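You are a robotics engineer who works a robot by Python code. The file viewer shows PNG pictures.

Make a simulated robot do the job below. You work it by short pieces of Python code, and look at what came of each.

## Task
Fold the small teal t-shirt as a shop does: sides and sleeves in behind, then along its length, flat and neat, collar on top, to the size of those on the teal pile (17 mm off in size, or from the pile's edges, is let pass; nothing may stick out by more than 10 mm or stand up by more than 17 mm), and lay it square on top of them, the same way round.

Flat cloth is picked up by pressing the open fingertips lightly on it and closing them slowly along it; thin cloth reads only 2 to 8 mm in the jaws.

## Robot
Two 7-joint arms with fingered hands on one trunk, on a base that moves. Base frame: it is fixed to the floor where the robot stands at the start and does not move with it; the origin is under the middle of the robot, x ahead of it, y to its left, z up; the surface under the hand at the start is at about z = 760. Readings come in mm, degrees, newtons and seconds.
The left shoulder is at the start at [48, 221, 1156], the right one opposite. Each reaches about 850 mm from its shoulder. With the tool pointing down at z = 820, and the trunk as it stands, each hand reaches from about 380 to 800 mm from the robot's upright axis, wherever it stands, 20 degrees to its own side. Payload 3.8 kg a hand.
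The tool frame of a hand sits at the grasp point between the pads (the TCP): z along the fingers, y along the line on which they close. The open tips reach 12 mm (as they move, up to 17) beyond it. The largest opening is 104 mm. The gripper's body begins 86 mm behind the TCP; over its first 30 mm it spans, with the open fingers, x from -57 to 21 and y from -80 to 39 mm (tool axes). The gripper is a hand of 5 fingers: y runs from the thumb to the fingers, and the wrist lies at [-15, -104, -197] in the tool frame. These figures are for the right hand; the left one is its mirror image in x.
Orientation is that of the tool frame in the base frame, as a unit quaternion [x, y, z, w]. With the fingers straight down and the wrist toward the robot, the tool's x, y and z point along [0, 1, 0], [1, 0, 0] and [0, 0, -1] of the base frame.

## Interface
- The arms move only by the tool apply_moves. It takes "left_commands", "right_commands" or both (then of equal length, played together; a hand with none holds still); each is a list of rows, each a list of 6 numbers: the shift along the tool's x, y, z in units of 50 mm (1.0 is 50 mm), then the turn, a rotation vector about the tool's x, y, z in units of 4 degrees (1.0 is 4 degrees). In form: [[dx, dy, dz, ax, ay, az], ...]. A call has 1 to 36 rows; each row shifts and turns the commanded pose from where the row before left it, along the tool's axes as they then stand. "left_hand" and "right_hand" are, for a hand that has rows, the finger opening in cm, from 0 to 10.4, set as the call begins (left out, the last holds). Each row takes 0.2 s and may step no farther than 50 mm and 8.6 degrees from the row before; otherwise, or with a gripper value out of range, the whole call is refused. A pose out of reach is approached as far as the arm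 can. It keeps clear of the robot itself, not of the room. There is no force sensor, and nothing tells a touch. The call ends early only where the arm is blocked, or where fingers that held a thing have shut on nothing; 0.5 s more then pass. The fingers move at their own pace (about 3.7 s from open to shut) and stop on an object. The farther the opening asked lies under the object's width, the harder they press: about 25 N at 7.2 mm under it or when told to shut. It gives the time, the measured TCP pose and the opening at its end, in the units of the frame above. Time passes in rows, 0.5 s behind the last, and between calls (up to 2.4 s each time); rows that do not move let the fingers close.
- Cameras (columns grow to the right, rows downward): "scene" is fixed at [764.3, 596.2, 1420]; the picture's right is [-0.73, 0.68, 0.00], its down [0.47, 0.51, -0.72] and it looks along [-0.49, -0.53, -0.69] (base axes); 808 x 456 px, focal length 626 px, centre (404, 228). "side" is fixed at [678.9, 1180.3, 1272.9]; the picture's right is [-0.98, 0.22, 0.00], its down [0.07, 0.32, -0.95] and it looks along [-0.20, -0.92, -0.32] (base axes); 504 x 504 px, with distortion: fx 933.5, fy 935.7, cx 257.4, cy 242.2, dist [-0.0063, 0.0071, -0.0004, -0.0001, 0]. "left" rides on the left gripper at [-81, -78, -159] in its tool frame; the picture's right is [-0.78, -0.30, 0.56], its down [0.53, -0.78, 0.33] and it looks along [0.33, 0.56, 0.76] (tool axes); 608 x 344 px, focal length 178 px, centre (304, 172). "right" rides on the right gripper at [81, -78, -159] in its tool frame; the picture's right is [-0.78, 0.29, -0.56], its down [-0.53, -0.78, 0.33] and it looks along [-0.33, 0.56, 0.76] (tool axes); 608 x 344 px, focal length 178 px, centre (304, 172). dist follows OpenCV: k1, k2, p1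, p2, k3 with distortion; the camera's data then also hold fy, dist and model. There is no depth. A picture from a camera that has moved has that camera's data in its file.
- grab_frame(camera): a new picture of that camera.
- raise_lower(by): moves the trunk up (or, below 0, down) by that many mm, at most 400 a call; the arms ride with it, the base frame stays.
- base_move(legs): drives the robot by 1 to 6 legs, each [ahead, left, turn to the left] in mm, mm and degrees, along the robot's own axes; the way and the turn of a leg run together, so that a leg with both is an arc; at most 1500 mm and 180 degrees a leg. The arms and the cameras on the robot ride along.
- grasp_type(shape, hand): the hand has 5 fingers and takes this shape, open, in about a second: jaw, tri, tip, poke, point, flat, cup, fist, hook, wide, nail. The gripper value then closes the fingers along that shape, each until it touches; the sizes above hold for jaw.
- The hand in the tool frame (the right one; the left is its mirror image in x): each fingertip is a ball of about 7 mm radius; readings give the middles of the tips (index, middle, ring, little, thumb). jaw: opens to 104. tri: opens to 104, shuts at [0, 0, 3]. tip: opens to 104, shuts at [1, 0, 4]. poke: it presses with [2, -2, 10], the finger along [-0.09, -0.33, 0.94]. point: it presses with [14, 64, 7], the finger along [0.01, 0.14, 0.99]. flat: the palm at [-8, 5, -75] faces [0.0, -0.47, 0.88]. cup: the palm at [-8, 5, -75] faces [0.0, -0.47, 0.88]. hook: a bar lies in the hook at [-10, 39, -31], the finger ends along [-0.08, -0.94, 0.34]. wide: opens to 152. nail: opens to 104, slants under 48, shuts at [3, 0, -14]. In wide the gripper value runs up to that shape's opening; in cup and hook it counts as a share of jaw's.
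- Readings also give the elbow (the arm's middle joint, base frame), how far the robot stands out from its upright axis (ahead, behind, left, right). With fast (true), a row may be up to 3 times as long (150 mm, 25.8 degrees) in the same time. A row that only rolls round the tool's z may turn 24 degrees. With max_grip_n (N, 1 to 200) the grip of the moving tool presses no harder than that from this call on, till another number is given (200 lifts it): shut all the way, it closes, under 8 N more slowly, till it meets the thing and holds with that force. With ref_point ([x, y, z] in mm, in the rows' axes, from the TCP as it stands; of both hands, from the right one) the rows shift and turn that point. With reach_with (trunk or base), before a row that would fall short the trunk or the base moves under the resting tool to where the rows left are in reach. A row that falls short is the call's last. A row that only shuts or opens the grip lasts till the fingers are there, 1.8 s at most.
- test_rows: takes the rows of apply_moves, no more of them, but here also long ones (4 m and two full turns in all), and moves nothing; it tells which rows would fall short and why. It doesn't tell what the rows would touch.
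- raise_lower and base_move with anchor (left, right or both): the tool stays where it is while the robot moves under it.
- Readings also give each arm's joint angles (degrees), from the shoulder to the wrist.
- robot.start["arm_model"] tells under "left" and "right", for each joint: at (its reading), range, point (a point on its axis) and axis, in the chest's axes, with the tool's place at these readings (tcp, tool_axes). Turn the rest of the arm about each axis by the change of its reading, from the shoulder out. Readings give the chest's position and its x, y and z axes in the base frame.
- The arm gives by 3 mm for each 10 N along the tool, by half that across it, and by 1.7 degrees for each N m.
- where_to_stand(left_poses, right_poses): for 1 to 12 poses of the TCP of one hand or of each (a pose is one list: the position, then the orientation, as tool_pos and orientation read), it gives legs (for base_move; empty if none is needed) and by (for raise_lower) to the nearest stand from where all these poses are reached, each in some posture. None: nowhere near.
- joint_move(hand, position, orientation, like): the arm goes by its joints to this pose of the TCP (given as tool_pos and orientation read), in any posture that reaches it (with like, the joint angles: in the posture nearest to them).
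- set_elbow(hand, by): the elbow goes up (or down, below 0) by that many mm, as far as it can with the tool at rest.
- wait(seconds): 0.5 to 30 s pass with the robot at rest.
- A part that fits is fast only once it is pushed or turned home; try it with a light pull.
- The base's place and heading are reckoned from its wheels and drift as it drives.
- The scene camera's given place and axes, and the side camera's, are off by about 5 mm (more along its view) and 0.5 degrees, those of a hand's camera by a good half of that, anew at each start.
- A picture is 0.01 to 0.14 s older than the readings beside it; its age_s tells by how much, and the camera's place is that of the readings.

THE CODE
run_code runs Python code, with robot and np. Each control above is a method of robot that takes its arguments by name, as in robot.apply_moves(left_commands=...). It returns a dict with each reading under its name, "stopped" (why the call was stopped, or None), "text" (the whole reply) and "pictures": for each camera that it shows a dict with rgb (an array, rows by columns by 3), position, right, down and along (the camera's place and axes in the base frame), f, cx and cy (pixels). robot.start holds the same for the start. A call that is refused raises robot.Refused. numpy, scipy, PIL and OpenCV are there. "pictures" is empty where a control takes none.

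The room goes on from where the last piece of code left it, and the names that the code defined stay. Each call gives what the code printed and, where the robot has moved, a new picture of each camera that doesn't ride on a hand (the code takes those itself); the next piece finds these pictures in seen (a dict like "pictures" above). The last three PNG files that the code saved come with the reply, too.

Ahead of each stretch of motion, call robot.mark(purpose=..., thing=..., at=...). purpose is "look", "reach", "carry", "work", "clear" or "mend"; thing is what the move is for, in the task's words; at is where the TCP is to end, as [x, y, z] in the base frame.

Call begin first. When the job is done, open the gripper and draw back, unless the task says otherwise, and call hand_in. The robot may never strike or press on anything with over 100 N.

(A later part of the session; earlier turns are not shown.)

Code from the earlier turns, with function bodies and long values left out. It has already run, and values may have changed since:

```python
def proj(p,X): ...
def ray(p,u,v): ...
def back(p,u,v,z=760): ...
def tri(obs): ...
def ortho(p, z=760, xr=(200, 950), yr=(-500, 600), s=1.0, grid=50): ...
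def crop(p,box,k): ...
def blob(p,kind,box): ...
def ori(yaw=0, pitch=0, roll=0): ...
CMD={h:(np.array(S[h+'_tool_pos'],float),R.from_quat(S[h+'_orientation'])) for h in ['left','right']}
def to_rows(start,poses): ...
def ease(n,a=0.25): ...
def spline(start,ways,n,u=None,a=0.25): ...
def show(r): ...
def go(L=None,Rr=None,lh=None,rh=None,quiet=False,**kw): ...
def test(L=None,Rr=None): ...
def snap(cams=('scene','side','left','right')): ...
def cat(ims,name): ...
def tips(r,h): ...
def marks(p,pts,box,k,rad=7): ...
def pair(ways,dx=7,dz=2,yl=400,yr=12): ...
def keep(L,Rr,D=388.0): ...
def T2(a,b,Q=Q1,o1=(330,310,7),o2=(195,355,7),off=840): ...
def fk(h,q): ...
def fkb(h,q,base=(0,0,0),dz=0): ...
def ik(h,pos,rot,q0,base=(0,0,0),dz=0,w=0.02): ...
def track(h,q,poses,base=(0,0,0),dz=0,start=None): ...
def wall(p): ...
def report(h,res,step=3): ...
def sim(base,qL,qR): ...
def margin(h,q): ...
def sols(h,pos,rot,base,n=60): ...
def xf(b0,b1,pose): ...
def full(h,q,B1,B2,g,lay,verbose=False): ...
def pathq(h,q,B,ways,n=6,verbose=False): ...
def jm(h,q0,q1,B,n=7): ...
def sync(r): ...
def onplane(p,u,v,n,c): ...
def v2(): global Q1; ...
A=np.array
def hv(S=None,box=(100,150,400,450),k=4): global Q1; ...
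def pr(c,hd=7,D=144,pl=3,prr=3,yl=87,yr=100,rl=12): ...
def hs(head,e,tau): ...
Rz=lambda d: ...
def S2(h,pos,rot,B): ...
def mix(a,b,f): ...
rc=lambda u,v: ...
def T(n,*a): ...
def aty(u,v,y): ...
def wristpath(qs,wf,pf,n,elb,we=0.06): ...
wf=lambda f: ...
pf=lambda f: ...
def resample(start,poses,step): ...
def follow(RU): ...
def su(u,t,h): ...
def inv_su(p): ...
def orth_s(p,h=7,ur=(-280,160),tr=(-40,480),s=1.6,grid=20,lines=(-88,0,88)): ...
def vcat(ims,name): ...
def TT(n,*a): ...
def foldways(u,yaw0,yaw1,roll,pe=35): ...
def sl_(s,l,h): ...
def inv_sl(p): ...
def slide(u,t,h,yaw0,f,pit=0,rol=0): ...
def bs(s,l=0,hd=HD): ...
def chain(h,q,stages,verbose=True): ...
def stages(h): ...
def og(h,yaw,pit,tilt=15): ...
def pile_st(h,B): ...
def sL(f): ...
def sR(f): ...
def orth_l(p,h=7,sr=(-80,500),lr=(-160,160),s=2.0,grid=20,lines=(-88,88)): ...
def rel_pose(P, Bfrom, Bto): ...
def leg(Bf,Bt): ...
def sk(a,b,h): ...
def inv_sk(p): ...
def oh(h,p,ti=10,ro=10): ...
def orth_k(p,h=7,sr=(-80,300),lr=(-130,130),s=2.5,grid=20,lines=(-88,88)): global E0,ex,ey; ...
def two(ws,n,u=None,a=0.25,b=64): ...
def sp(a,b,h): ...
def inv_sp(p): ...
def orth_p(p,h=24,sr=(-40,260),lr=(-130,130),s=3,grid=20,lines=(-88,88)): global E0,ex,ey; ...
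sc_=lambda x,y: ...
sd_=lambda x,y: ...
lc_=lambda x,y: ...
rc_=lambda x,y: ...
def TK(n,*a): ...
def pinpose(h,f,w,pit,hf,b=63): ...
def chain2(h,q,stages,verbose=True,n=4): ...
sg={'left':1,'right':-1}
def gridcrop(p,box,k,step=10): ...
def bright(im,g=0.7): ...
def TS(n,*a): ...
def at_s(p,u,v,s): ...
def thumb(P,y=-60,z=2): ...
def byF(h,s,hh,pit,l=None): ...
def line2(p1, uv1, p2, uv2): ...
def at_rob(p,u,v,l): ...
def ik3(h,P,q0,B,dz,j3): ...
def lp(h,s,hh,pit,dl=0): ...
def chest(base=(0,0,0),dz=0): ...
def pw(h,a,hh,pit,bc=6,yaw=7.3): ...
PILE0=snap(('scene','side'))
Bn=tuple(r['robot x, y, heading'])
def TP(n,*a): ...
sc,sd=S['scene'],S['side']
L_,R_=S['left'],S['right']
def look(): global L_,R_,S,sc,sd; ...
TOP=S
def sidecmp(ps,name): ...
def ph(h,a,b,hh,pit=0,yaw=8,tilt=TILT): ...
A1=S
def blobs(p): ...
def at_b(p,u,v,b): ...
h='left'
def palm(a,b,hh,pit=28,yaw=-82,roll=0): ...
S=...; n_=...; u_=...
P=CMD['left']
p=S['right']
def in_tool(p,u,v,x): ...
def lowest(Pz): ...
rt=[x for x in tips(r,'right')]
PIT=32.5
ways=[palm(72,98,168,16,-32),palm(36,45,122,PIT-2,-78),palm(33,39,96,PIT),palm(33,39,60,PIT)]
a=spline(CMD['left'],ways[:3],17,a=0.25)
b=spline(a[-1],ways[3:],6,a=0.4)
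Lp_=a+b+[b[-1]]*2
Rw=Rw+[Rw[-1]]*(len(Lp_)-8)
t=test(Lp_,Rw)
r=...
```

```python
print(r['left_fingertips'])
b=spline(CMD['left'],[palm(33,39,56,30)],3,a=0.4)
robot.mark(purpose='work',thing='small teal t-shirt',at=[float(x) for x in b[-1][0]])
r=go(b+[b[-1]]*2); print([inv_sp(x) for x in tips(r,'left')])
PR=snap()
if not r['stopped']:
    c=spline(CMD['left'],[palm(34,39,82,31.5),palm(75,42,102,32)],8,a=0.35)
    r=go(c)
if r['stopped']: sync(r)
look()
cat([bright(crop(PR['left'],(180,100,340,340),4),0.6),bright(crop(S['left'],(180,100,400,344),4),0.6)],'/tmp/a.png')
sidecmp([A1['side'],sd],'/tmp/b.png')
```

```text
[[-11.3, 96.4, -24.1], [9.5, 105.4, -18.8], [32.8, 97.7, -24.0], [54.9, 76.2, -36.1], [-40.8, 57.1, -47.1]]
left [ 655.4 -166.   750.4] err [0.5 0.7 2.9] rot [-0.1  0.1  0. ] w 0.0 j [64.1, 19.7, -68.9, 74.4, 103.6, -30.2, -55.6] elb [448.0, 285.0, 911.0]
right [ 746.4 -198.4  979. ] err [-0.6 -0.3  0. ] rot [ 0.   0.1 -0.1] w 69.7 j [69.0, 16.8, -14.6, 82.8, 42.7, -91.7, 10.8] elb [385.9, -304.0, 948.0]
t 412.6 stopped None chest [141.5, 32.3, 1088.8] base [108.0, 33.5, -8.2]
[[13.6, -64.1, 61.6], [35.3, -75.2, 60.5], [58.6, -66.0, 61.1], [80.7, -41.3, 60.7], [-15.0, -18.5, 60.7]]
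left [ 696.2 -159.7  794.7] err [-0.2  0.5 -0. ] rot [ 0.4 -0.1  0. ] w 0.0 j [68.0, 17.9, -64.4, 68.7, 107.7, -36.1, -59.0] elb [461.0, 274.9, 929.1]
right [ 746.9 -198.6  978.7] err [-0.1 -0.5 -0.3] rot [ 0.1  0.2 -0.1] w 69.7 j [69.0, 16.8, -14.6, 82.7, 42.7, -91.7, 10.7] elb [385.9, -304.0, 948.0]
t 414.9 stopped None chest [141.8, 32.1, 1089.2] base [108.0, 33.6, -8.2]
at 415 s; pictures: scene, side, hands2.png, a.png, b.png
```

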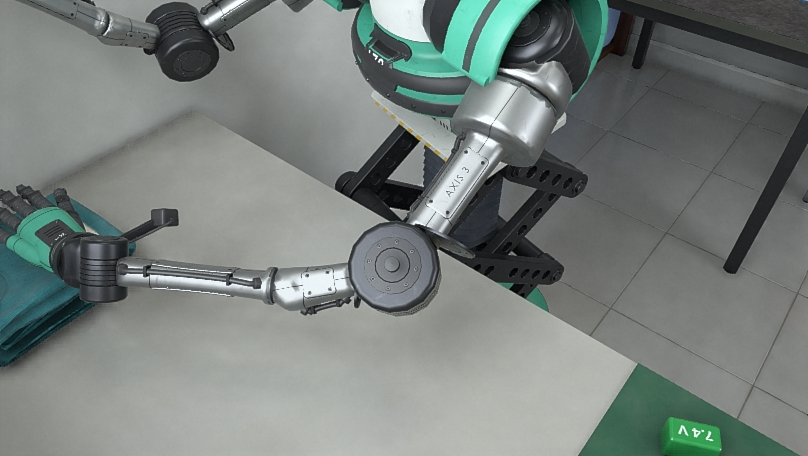

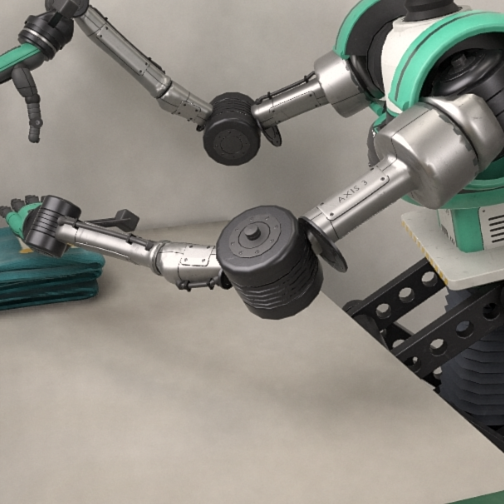

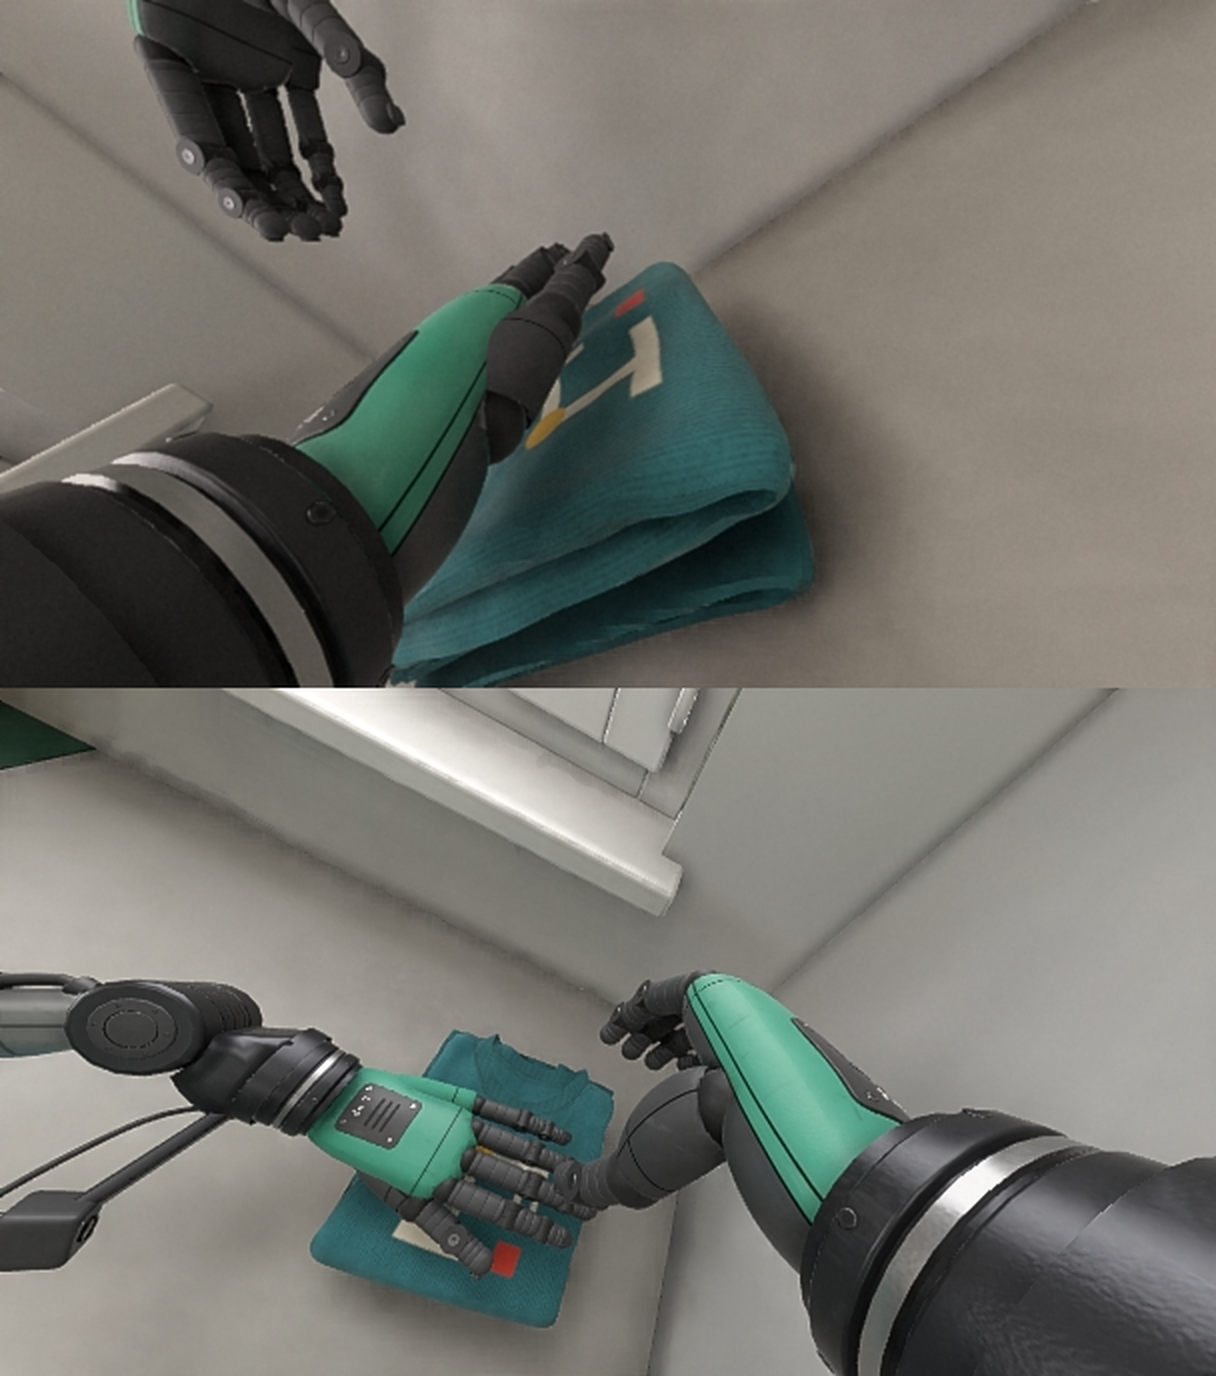

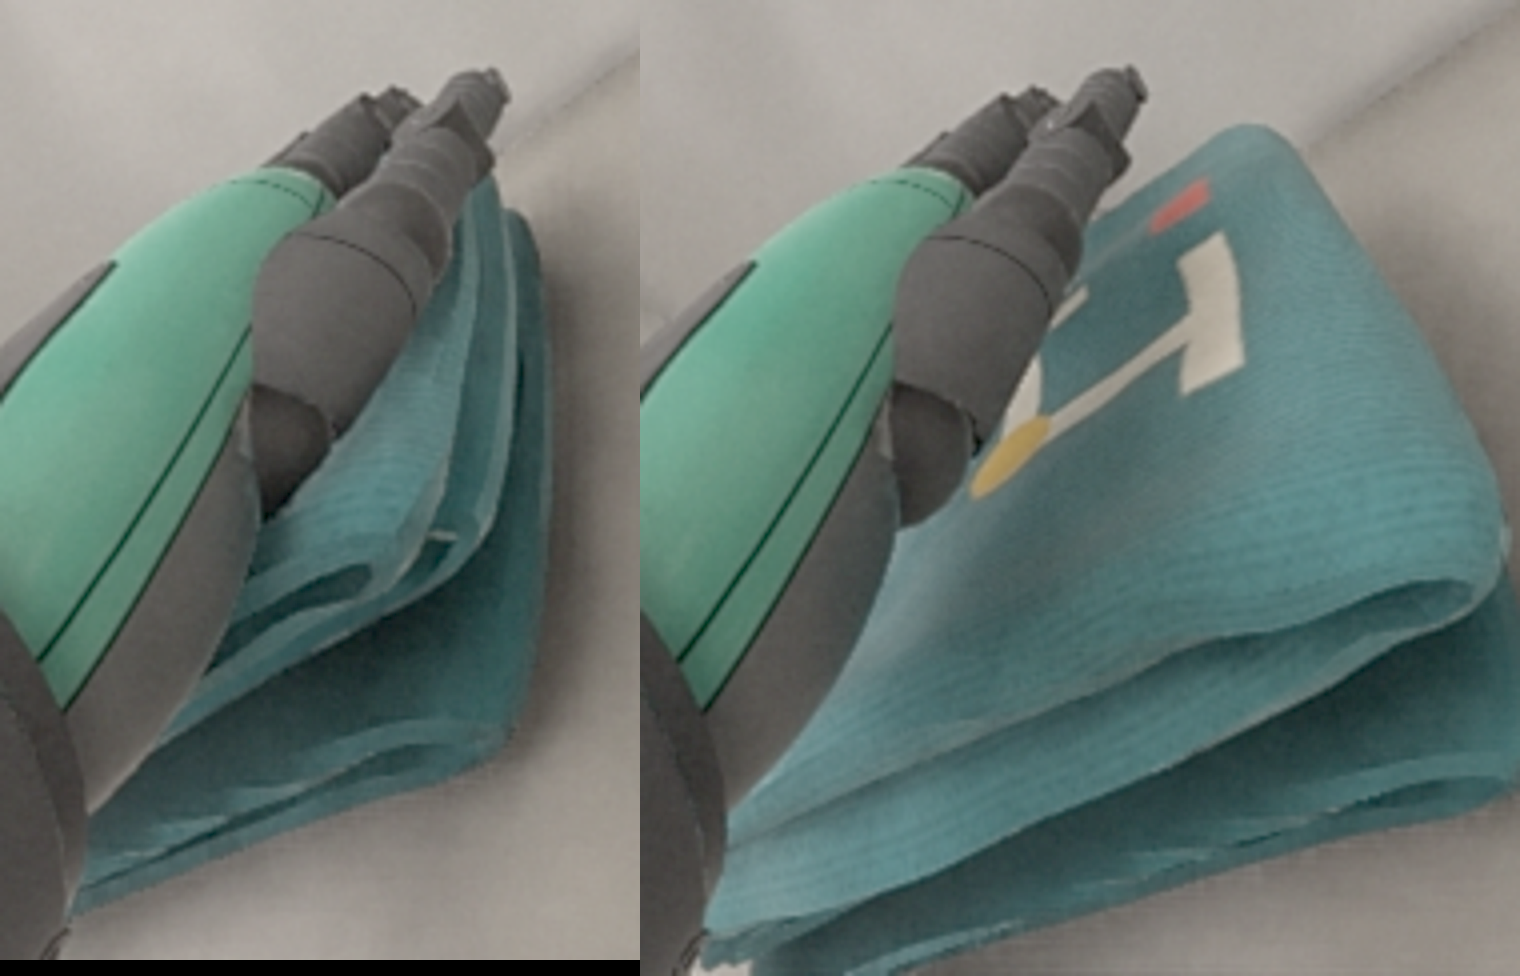

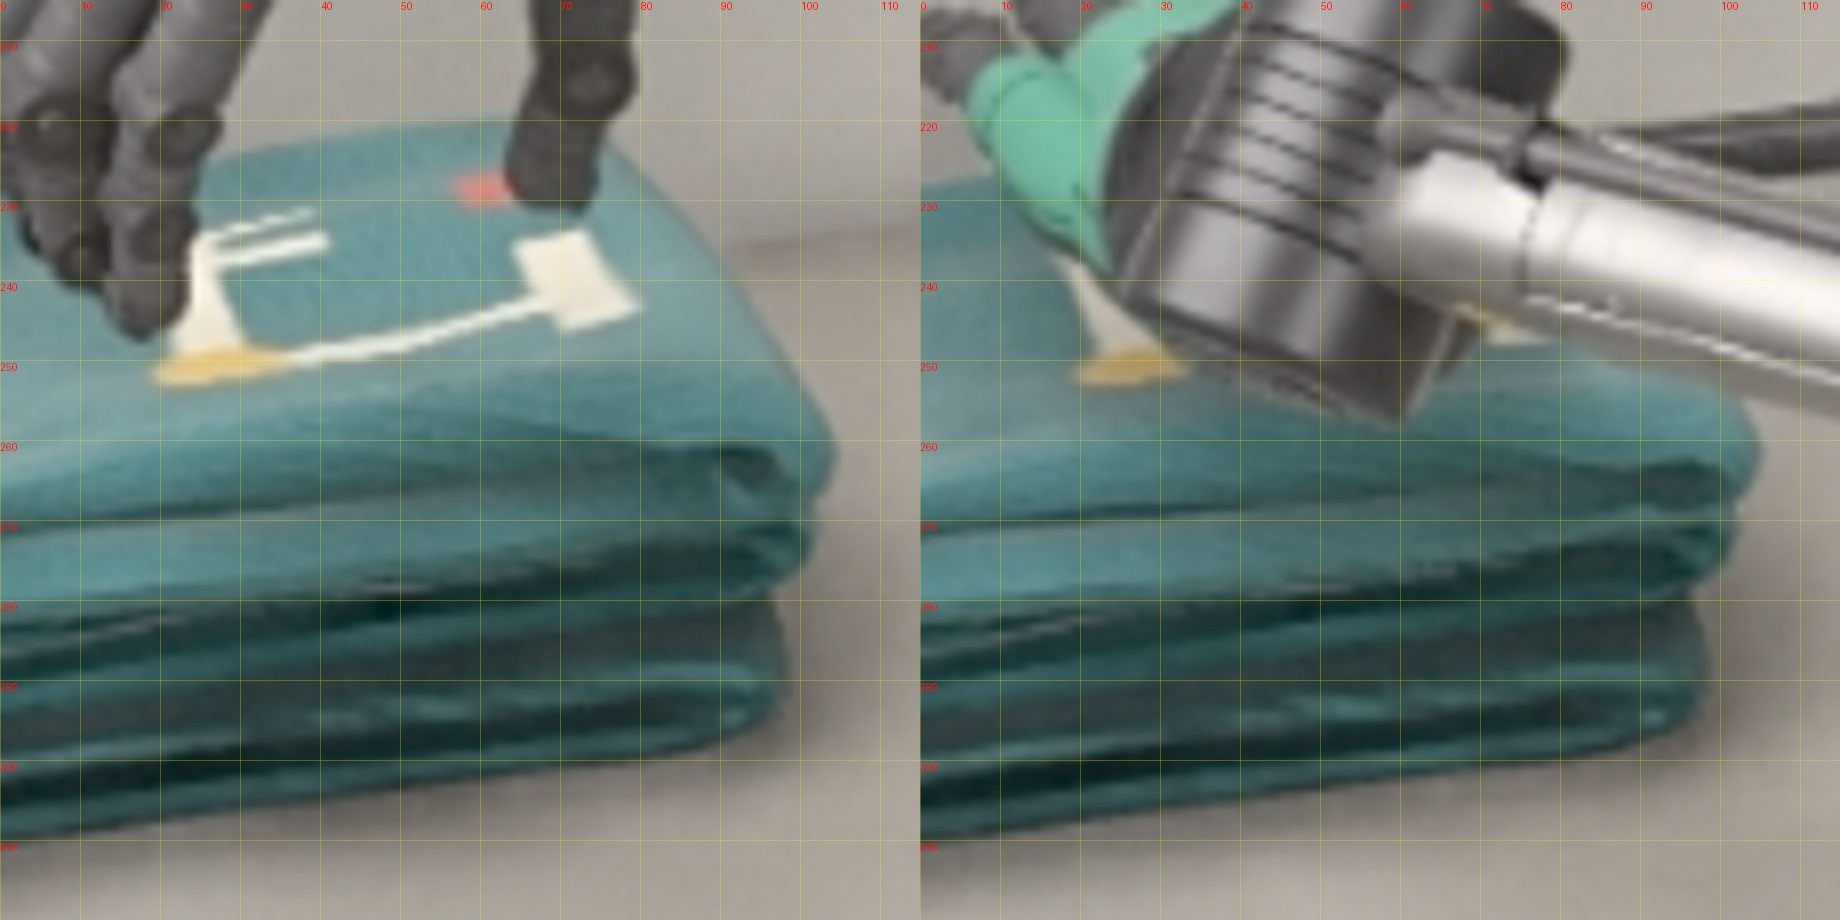

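```python
A2=S
print(inv_sp(PR['left']['position']),inv_sp(L_['position']))
cat([bright(gridcrop(PR['left'],(215,130,330,325),7),0.5),bright(gridcrop(L_,(300,120,420,315),7),0.5)],'/tmp/a.png')
cat([bright(gridcrop(p,(85,225,150,300),12,5),0.5) for p in [PILE0['scene'],A1['scene']]],'/tmp/b.png')
cat([bright(gridcrop(p,(60,245,115,310),14,5),0.5) for p in [PILE0['side'],sd]],'/tmp/c.png')
```

```text
[-54.5, 154.5, 89.9] [-13.7, 157.5, 129.7]
at 415 s; pictures: a.png, b.png, c.png
```

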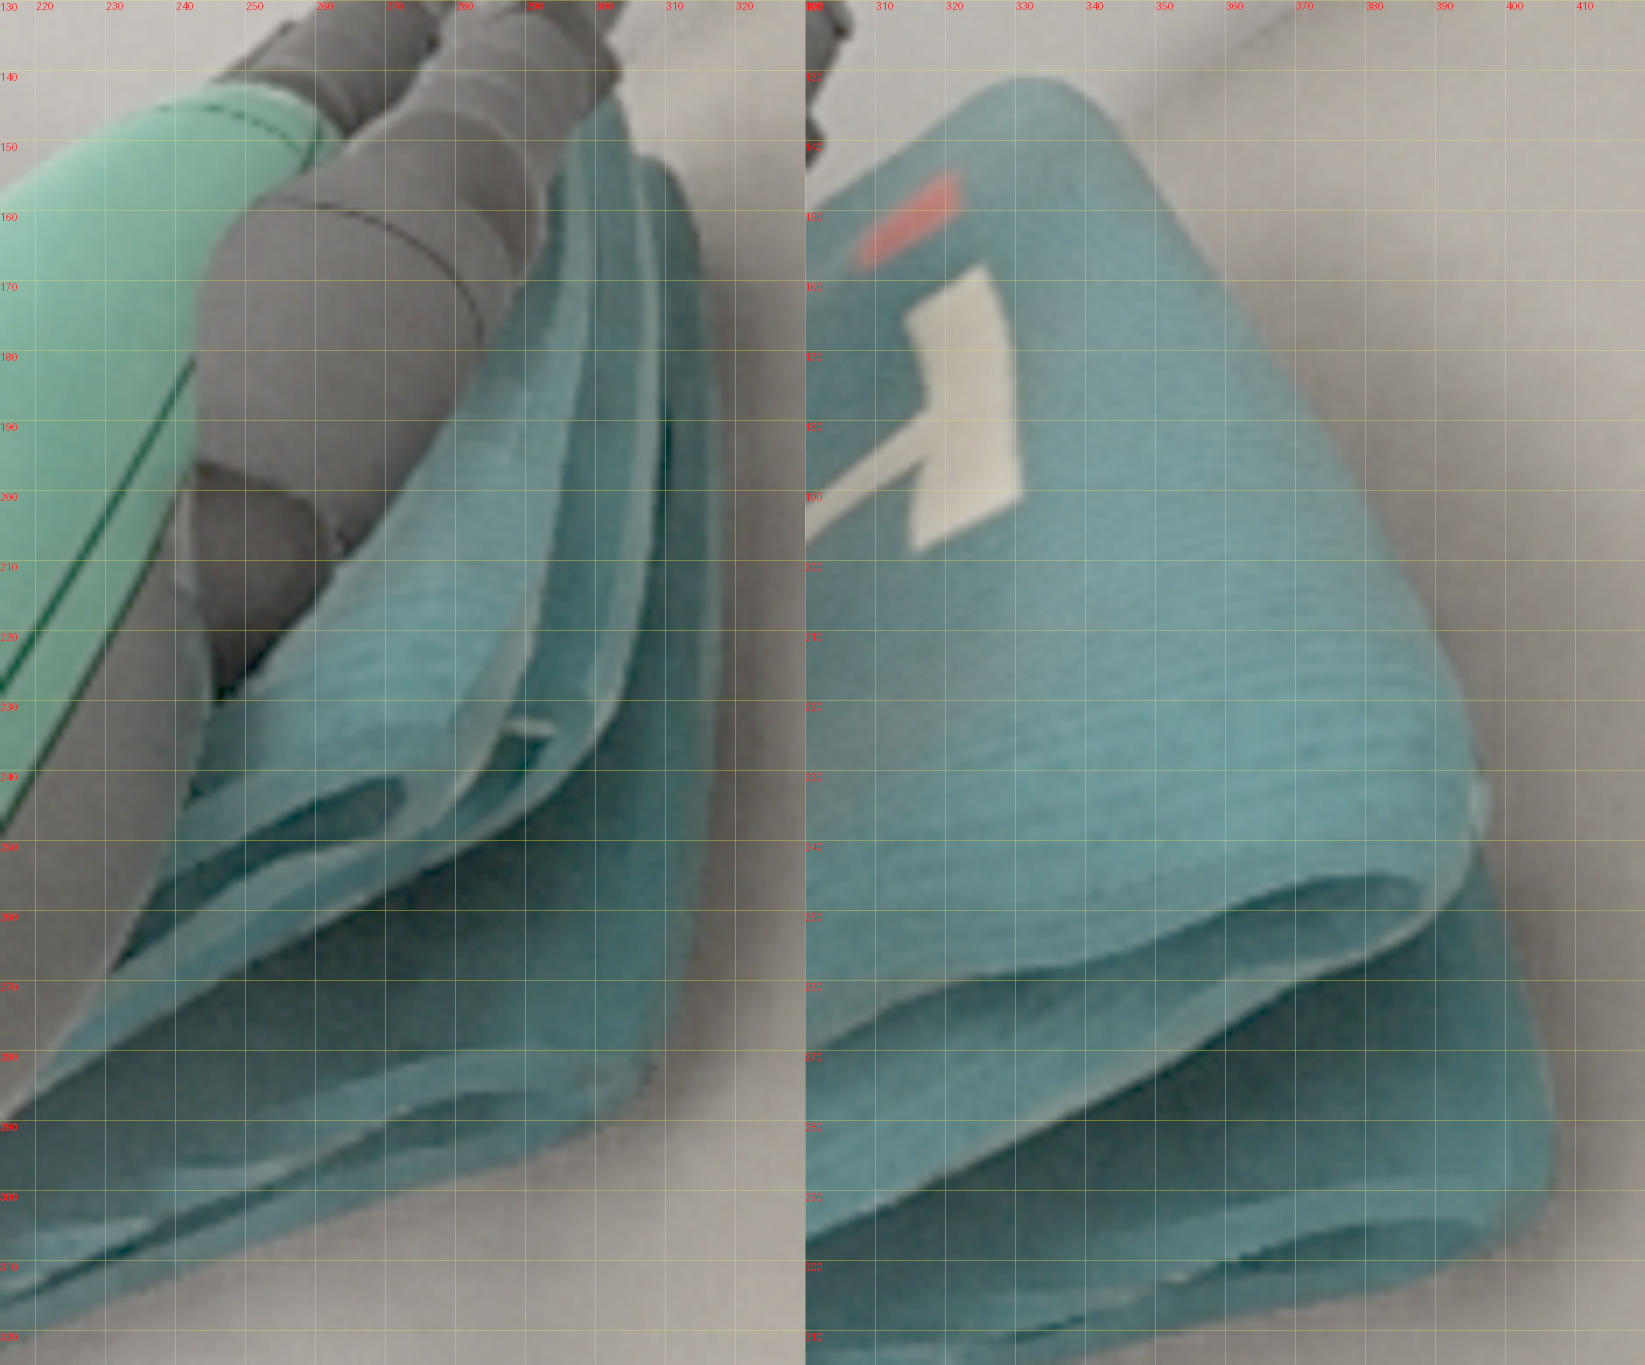

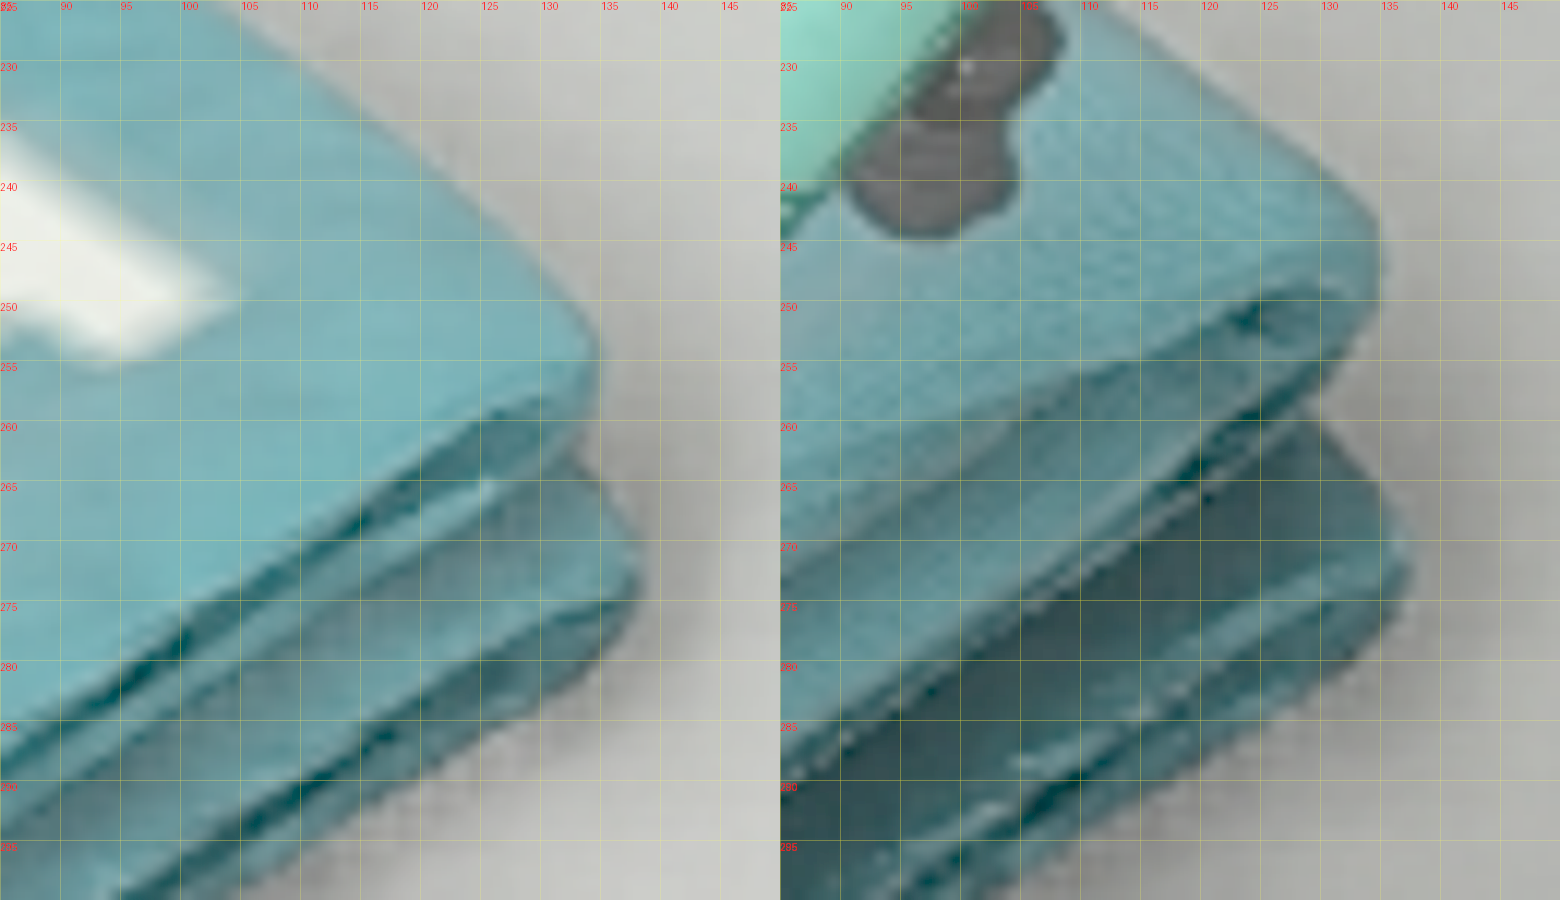

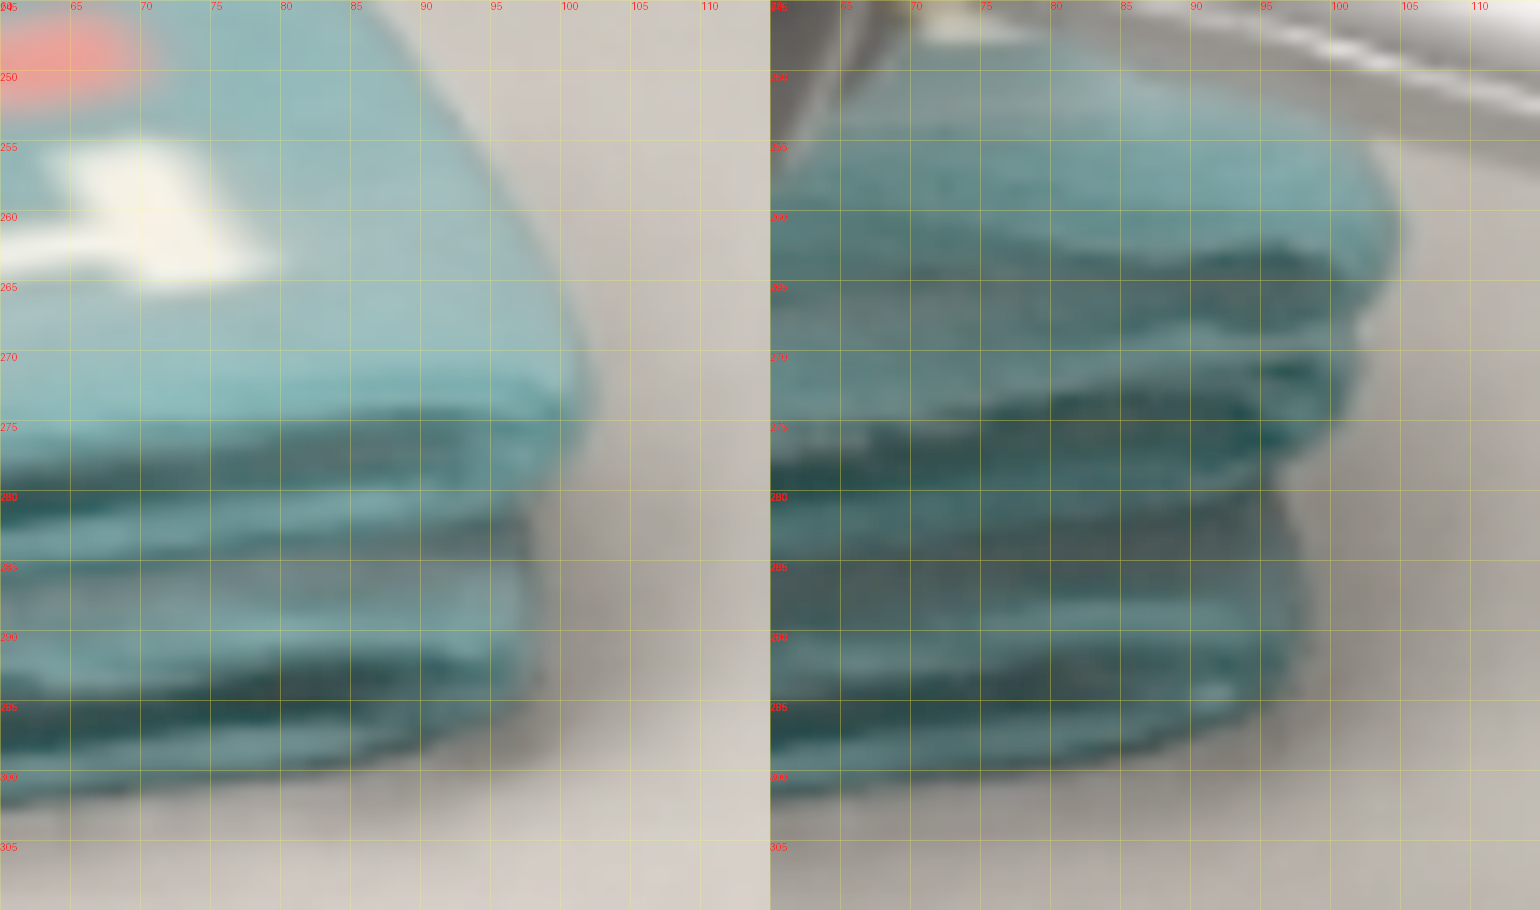

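```python
p=PR['left']
for n,uv,hs in [('top apex',(301,233),(26,29,32)),('low apex',(305,284),(7,9,12)),('mine apex',(279,243),(43,46,49)),('low foot',(260,302),(0,2)),('top bottom edge',(270,255.5),(19,21,23)),('top bottom edge2',(240,276),(19,21)),('low R corner',(308,152),(12,15)),('top R corner',(303,143),(30,34))]:
    print(n,[inv_sp(back(p,*uv,759+x)) for x in hs])
TP('low apex LL',(p,305,284),(L_,404,293))
TP('low hole LL',(p,294,287),(L_,397,296))
TP('top apex LL',(p,301,233),(L_,397.5,233))
TP('mine hole LL',(p,273,243),(L_,389,248))
print('scene, bottom edge of top shirt before',[inv_sp(back(PILE0['scene'],u,v,759+22)) for u,v in [(125,267.5),(110,275.5),(85,293)]])
print('after',[inv_sp(back(A1['scene'],u,v,759+22)) for u,v in [(125,262.5),(110,272.5),(85,290.5)]])
print('low foot before',[inv_sp(back(PILE0['scene'],u,v,759+3)) for u,v in [(125,286),(105,296.5)]],'after',[inv_sp(back(A1['scene'],u,v,759+3)) for u,v in [(125,285),(105,295.5)]])
print('my yellow in scene',inv_sp(back(TOP['scene'],39,258.5,759+61)),'pile yellow',inv_sp(back(PILE0['scene'],43.5,273,759+36.3)))
print('my lower edge in scene',[inv_sp(back(A1['scene'],u,v,759+43)) for u,v in [(120,262),(105,274),(85,286.5)]])
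cat([bright(orth_p(q,22,(-20,220),(40,130),5,10,()),0.5) for q in [PILE0['scene']]],'/tmp/a.png')
vcat([bright(orth_p(q,22,(-20,220),(40,130),5,10,()),0.5) for q in [PILE0['scene'],A1['scene']]],'/tmp/a.png')
```

```text
top apex [[1.4, 82.0, 26.0], [-1.3, 85.4, 29.0], [-3.9, 88.8, 32.0]]
low apex [[13.1, 99.3, 7.0], [11.5, 100.6, 9.0], [9.1, 102.6, 12.0]]
mine apex [[-0.2, 100.2, 43.0], [-3.7, 103.6, 46.0], [-7.1, 107.1, 49.0]]
low foot [[59.1, 94.3, 0.0], [56.6, 95.7, 2.0]]
top bottom edge [[34.7, 79.1, 19.0], [32.2, 81.2, 21.0], [29.7, 83.4, 23.0]]
top bottom edge2 [[63.8, 83.3, 19.0], [60.5, 85.3, 21.0]]
low R corner [[7.8, -68.6, 12.0], [5.4, -60.0, 15.0]]
top R corner [[1.5, -55.7, 30.0], [-2.2, -41.7, 34.0]]
low apex LL [13.6, 99.0, 6.4] [[0.0, 0.2], [-0.0, -0.2]]
low hole LL [16.5, 102.2, 12.4] [[0.0, 0.2], [-0.0, -0.3]]
top apex LL [-0.9, 81.9, 29.0] [[-0.2, -4.6], [1.0, 4.5]]
mine hole LL [4.0, 97.1, 43.4] [[0.1, -2.2], [0.4, 2.2]]
scene, bottom edge of top shirt before [[24.1, 77.5, 22.0], [45.4, 74.5, 22.0], [83.9, 76.4, 22.0]]
after [[18.6, 69.2, 22.0], [42.3, 69.6, 22.0], [81.6, 72.4, 22.0]]
low foot before [[37.7, 88.0, 3.0], [65.6, 83.3, 3.0]] after [[36.6, 86.4, 3.0], [64.6, 81.8, 3.0]]
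my yellow in scene [98.9, 16.0, 61.0] pile yellow [103.1, 16.1, 36.3]
my lower edge in scene [[29.6, 85.4, 43.0], [54.5, 89.1, 43.0], [83.0, 88.3, 43.0]]
at 415 s; pictures: a.png
```

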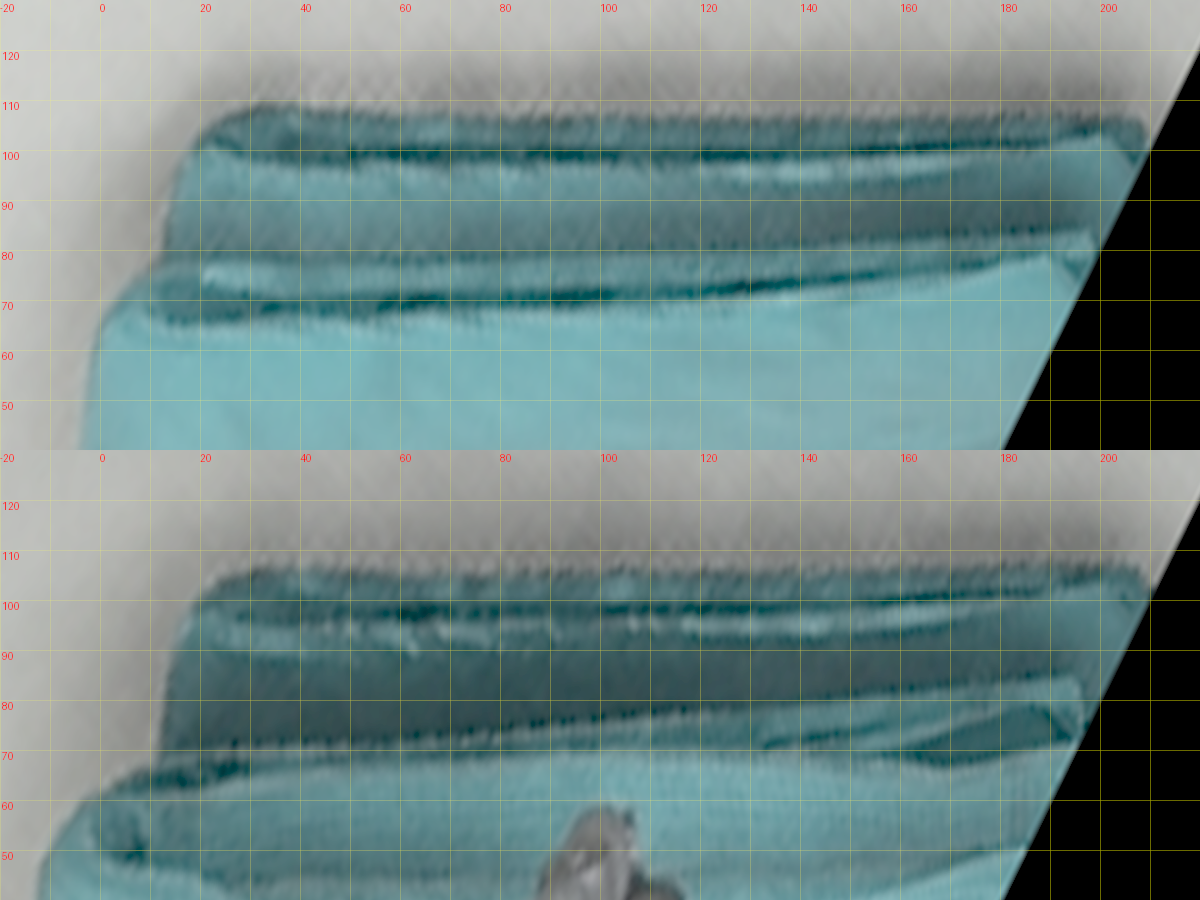

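```python
def teal(im):
    im=im.astype(float); return ((im[...,1]+im[...,2])/2-im[...,0])/(im.sum(-1)/3+10)
def top_edge(p,u,v0,v1):
    t=teal(p['rgb'])[v0:v1,max(u-1,0):u+2].mean(1); hi=np.median(t[-3:]); lo=np.median(t[:3]); i=np.argmax(t>(hi+lo)/2)
    return v0+i-1+((hi+lo)/2-t[i-1])/(t[i]-t[i-1])+0.5
def sil(scp,sdp,us,vs,us2,vs2):
    P1=[(u+0.5,top_edge(scp,u,int(v-7),int(v+7))) for u,v in zip(us,vs)]; P2=[(u+0.5,top_edge(sdp,u,int(v-7),int(v+7))) for u,v in zip(us2,vs2)]
    out=[]
    for a_ in [40,60,80,100]:
        best=None
        for b_ in np.arange(-110,-55,0.5):
            e1=A([at_b(scp,u,v,b_) for u,v in P1]); e2=A([at_b(sdp,u,v,b_) for u,v in P2])
            h1=np.interp(a_,e1[::-1,0],e1[::-1,2]); h2=np.interp(a_,e2[::-1,0],e2[::-1,2])
            if best is None or abs(h1-h2)<best[0]: best=(abs(h1-h2),b_,round(h1,1))
        out.append((a_,best[1],best[2]))
    return out
print('pile',sil(PILE0['scene'],PILE0['side'],[2,15,30,45,58],[239,232,224,215,207],[2,15,30,45,60,70],[246,244,241,240,238,237]))
print('mine',sil(PR['scene'],TOP['side'],[2,10,18],[221,217,213],[2,15,30,45,60,68],[228,226,224,222,220,219]))
for k in ['Q','HANG','LAY','STR','H2','HG2','HG3','HG4','LAY2','HG5','LAY3','LAY4','S1','P']:
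    for c in ['left','right']:
        if c in globals()[k]:
            p=globals()[k][c]; uv=proj(p,sp(20,0,30))
            if 0<uv[0]<608 and 0<uv[1]<344: print(k,c,inv_sp(p['position']),uv.round())
```

```text
pile [(40, np.float64(-81.0), np.float64(41.4)), (60, np.float64(-80.0), np.float64(41.8)), (80, np.float64(-80.5), np.float64(42.0)), (100, np.float64(-81.0), np.float64(41.7))]
mine [(40, np.float64(-66.0), np.float64(77.9)), (60, np.float64(-67.5), np.float64(76.8)), (80, np.float64(-71.5), np.float64(74.0)), (100, np.float64(-77.0), np.float64(71.1))]
Q right [-228.0, 310.5, 204.6] [398. 168.]
HANG left [-301.0, 542.7, 535.2] [527.   8.]
HANG right [-326.7, 318.6, 537.8] [314. 174.]
LAY right [9.4, 270.1, 182.9] [405. 316.]
STR right [-276.2, 295.6, 248.2] [375. 182.]
LAY2 right [-94.6, 422.5, 188.9] [497. 336.]
LAY3 right [-4.0, 457.9, 191.0] [408. 289.]
LAY4 right [21.6, 441.4, 115.6] [487. 333.]
Traceback (most recent call last):
  File "code222", line 21, in <module>
    if c in globals()[k]:
       ^^^^^^^^^^^^^^^^^
ValueError: The truth value of an array with more than one element is ambiguous. Use a.any() or a.all()
at 415 s; pictures: none, as the robot has not moved
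```

```python
def bycam(h,a,b,hh,o): return (sp(a,b,hh)-o.apply([-81*sg[h],-78,-159]),o)
for cam,yaw,pit in [((-140,15,135),-35,33),((-130,15,140),-45,33)]:
    P=bycam('left',*cam,ori(yaw,pit,0))
    print(inv_sp(P[0]),[inv_sp(P[0]+P[1].apply(x)) for x in r['left_fingertips']])
    chain2('left',A(r['left_joint angles']),[('look',Bn,-70,[P])],n=6)
    pc={'position':sp(*cam),'right':P[1].apply([-0.78,-0.30,0.56]),'down':P[1].apply([0.53,-0.78,0.33]),'along':P[1].apply([0.33,0.56,0.76]),'f':178,'cx':304,'cy':172}
    print([proj(pc,sp(*x)).round() for x in [(0,97,55),(10,99,5),(0,-90,55),(0,-92,28),(10,-76,5)]])
P=bycam('left',-130,15,140,ori(-45,33,0)); a=spline(CMD['left'],[P],11)
t=test(a)
```

```text
[26.4, -29.4, 44.1] [[67.7, -83.1, 117.7], [90.1, -75.8, 117.3], [99.2, -52.4, 117.5], [95.4, -19.0, 114.8], [14.3, -74.5, 114.7]]
  look     [ 33  -5 -44  95 -16 -46  26] m 18 e 0.0 wall 592 elb [326 178 816] wr [510 -77 912]
[array([202., 346.]), array([251., 362.]), array([347., 156.]), array([362., 173.]), array([359., 197.])]
[26.2, -57.7, 49.1] [[57.5, -117.7, 122.7], [80.8, -114.4, 122.3], [93.8, -92.9, 122.5], [95.9, -59.3, 119.8], [6.4, -99.9, 119.7]]
  look     [ 42  -1 -48  89   0 -42  21] m 21 e 0.0 wall 598 elb [368 189 835] wr [538 -81 917]
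[array([176., 438.]), array([241., 442.]), array([334., 176.]), array([349., 192.]), array([347., 216.])]
every row is in reach
left fingertips at the last pose, as now bent (base frame): [[705.0, -285.0, 882.0], [728.0, -278.0, 882.0], [737.0, -255.0, 882.0], [735.0, -221.0, 879.0], [652.0, -274.0, 879.0]]
at 415 s; pictures: scene, side
```

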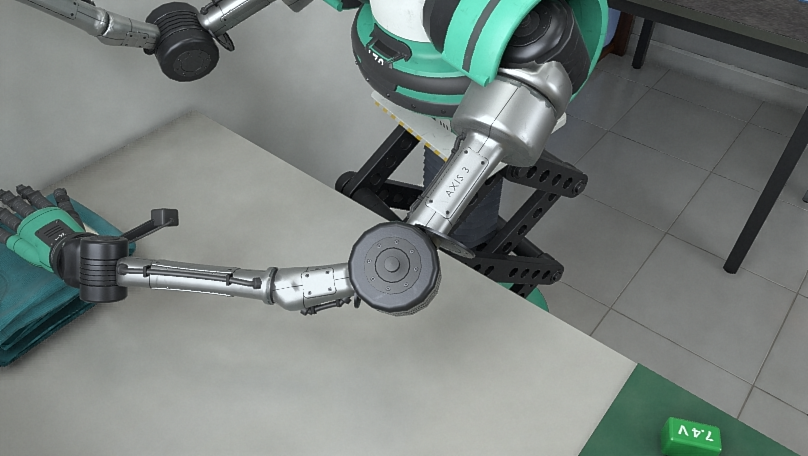

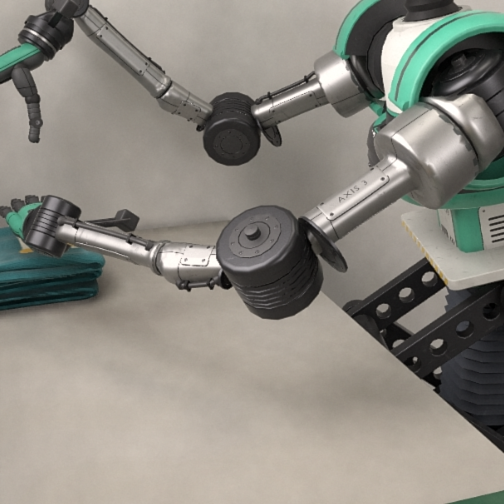

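```python
for cam,yaw,pit in [((-100,-88,160),-20,26),((-90,-88,160),-30,26),((-80,-90,170),-15,20)]:
    P=bycam('left',*cam,ori(yaw,pit,0))
    print(inv_sp(P[0]),[inv_sp(P[0]+P[1].apply(x)) for x in r['left_fingertips']])
    chain2('left',A(r['left_joint angles']),[('look',Bn,-70,[P])],n=6)
    pc={'position':sp(*cam),'right':P[1].apply([-0.78,-0.30,0.56]),'down':P[1].apply([0.53,-0.78,0.33]),'along':P[1].apply([0.33,0.56,0.76]),'f':178,'cx':304,'cy':172}
    print([proj(pc,sp(*x)).round() for x in [(0,-90,55),(0,-92,28),(10,-76,5),(100,-85,55),(200,-82,45)]])
print([inv_sp(x) for x in tips(r,'right')])
```

```text
[61.5, -82.1, 51.3] [[122.7, -127.3, 116.2], [142.3, -114.3, 114.4], [145.1, -89.4, 115.7], [132.7, -58.0, 116.2], [68.9, -132.7, 118.7]]
  look     [ 51 -17 -50  70 -25 -60  49] m 6 e 0.0 wall 517 elb [383 110 878] wr [ 539 -173  942]
[array([342., 226.]), array([362., 241.]), array([355., 259.]), array([294., 188.]), array([277., 175.])]
[70.0, -110.2, 51.3] [[122.5, -165.3, 116.2], [144.0, -156.0, 114.4], [151.1, -132.0, 115.7], [144.4, -98.9, 116.2], [68.6, -161.4, 118.7]]
  look     [ 58 -15 -52  63 -12 -51  43] m 7 e 0.0 wall 516 elb [406 112 898] wr [ 567 -172  942]
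[array([337., 252.]), array([358., 265.]), array([353., 286.]), array([278., 213.]), array([259., 199.])]
[69.2, -65.3, 47.3] [[140.0, -107.4, 103.9], [158.1, -92.8, 101.0], [158.9, -67.8, 103.2], [144.0, -37.7, 106.4], [87.3, -117.8, 111.1]]
  look     [ 57 -15 -53  68 -16 -68  53] m 8 e 0.0 wall 519 elb [406 115 895] wr [ 552 -174  956]
[array([361., 224.]), array([379., 236.]), array([369., 251.]), array([303., 176.]), array([283., 158.])]
[[153.4, -32.5, 221.9], [155.0, -48.7, 215.7], [154.7, -66.6, 215.0], [154.9, -82.4, 223.9], [68.1, -38.0, 213.9]]
at 415 s; pictures: none, as the robot has not moved
```

```python
P=bycam('left',-80,-84,178,ori(-15,20,0)); a=spline(CMD['left'],[P],13)
print([round(lowest(x)) for x in a])
t=test(a)
if 'every row is in reach' in t['text']:
    robot.mark(purpose='look',thing='teal pile',at=[float(x) for x in P[0]])
    r=go(a)
    if r['stopped']: sync(r)
    S=snap(); A3=S; L_,R_,sc,sd=S['left'],S['right'],S['scene'],S['side']
    print(inv_sp(L_['position']))
    bright(gridcrop(L_,(240,120,420,344),6),0.5).save('/tmp/a.png')
    sidecmp([TOP['side'],sd],'/tmp/b.png')
    cat([bright(orth_p(L_,x,(-30,230),(-130,20),3,10,()),0.5) for x in (55,28)],'/tmp/c.png')
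```

```text
[99, 99, 100, 100, 101, 101, 101, 101, 101, 102, 102, 102, 102]
every row is in reach
left fingertips at the last pose, as now bent (base frame): [[785.0, -258.0, 871.0], [801.0, -239.0, 869.0], [798.0, -215.0, 871.0], [778.0, -187.0, 874.0], [734.0, -274.0, 878.0]]
left [ 707.6 -224.1  814.4] err [-0.2  1.   0.1] rot [-0.  -0.   0.1] w 0.0 j [71.8, -7.3, -71.4, 68.3, 1.7, -70.6, 67.3] elb [449.9, 145.9, 941.0]
right [ 746.9 -198.7  978.8] err [-0.1 -0.6 -0.2] rot [ 0.1  0.2 -0.1] w 69.7 j [69.1, 16.8, -14.6, 82.8, 42.7, -91.8, 10.8] elb [387.0, -304.0, 947.9]
t 417.9 stopped None chest [142.0, 31.9, 1088.7] base [108.0, 33.5, -8.2]
[-79.4, -82.7, 177.9]
at 418 s; pictures: scene, side, a.png, b.png, c.png
```

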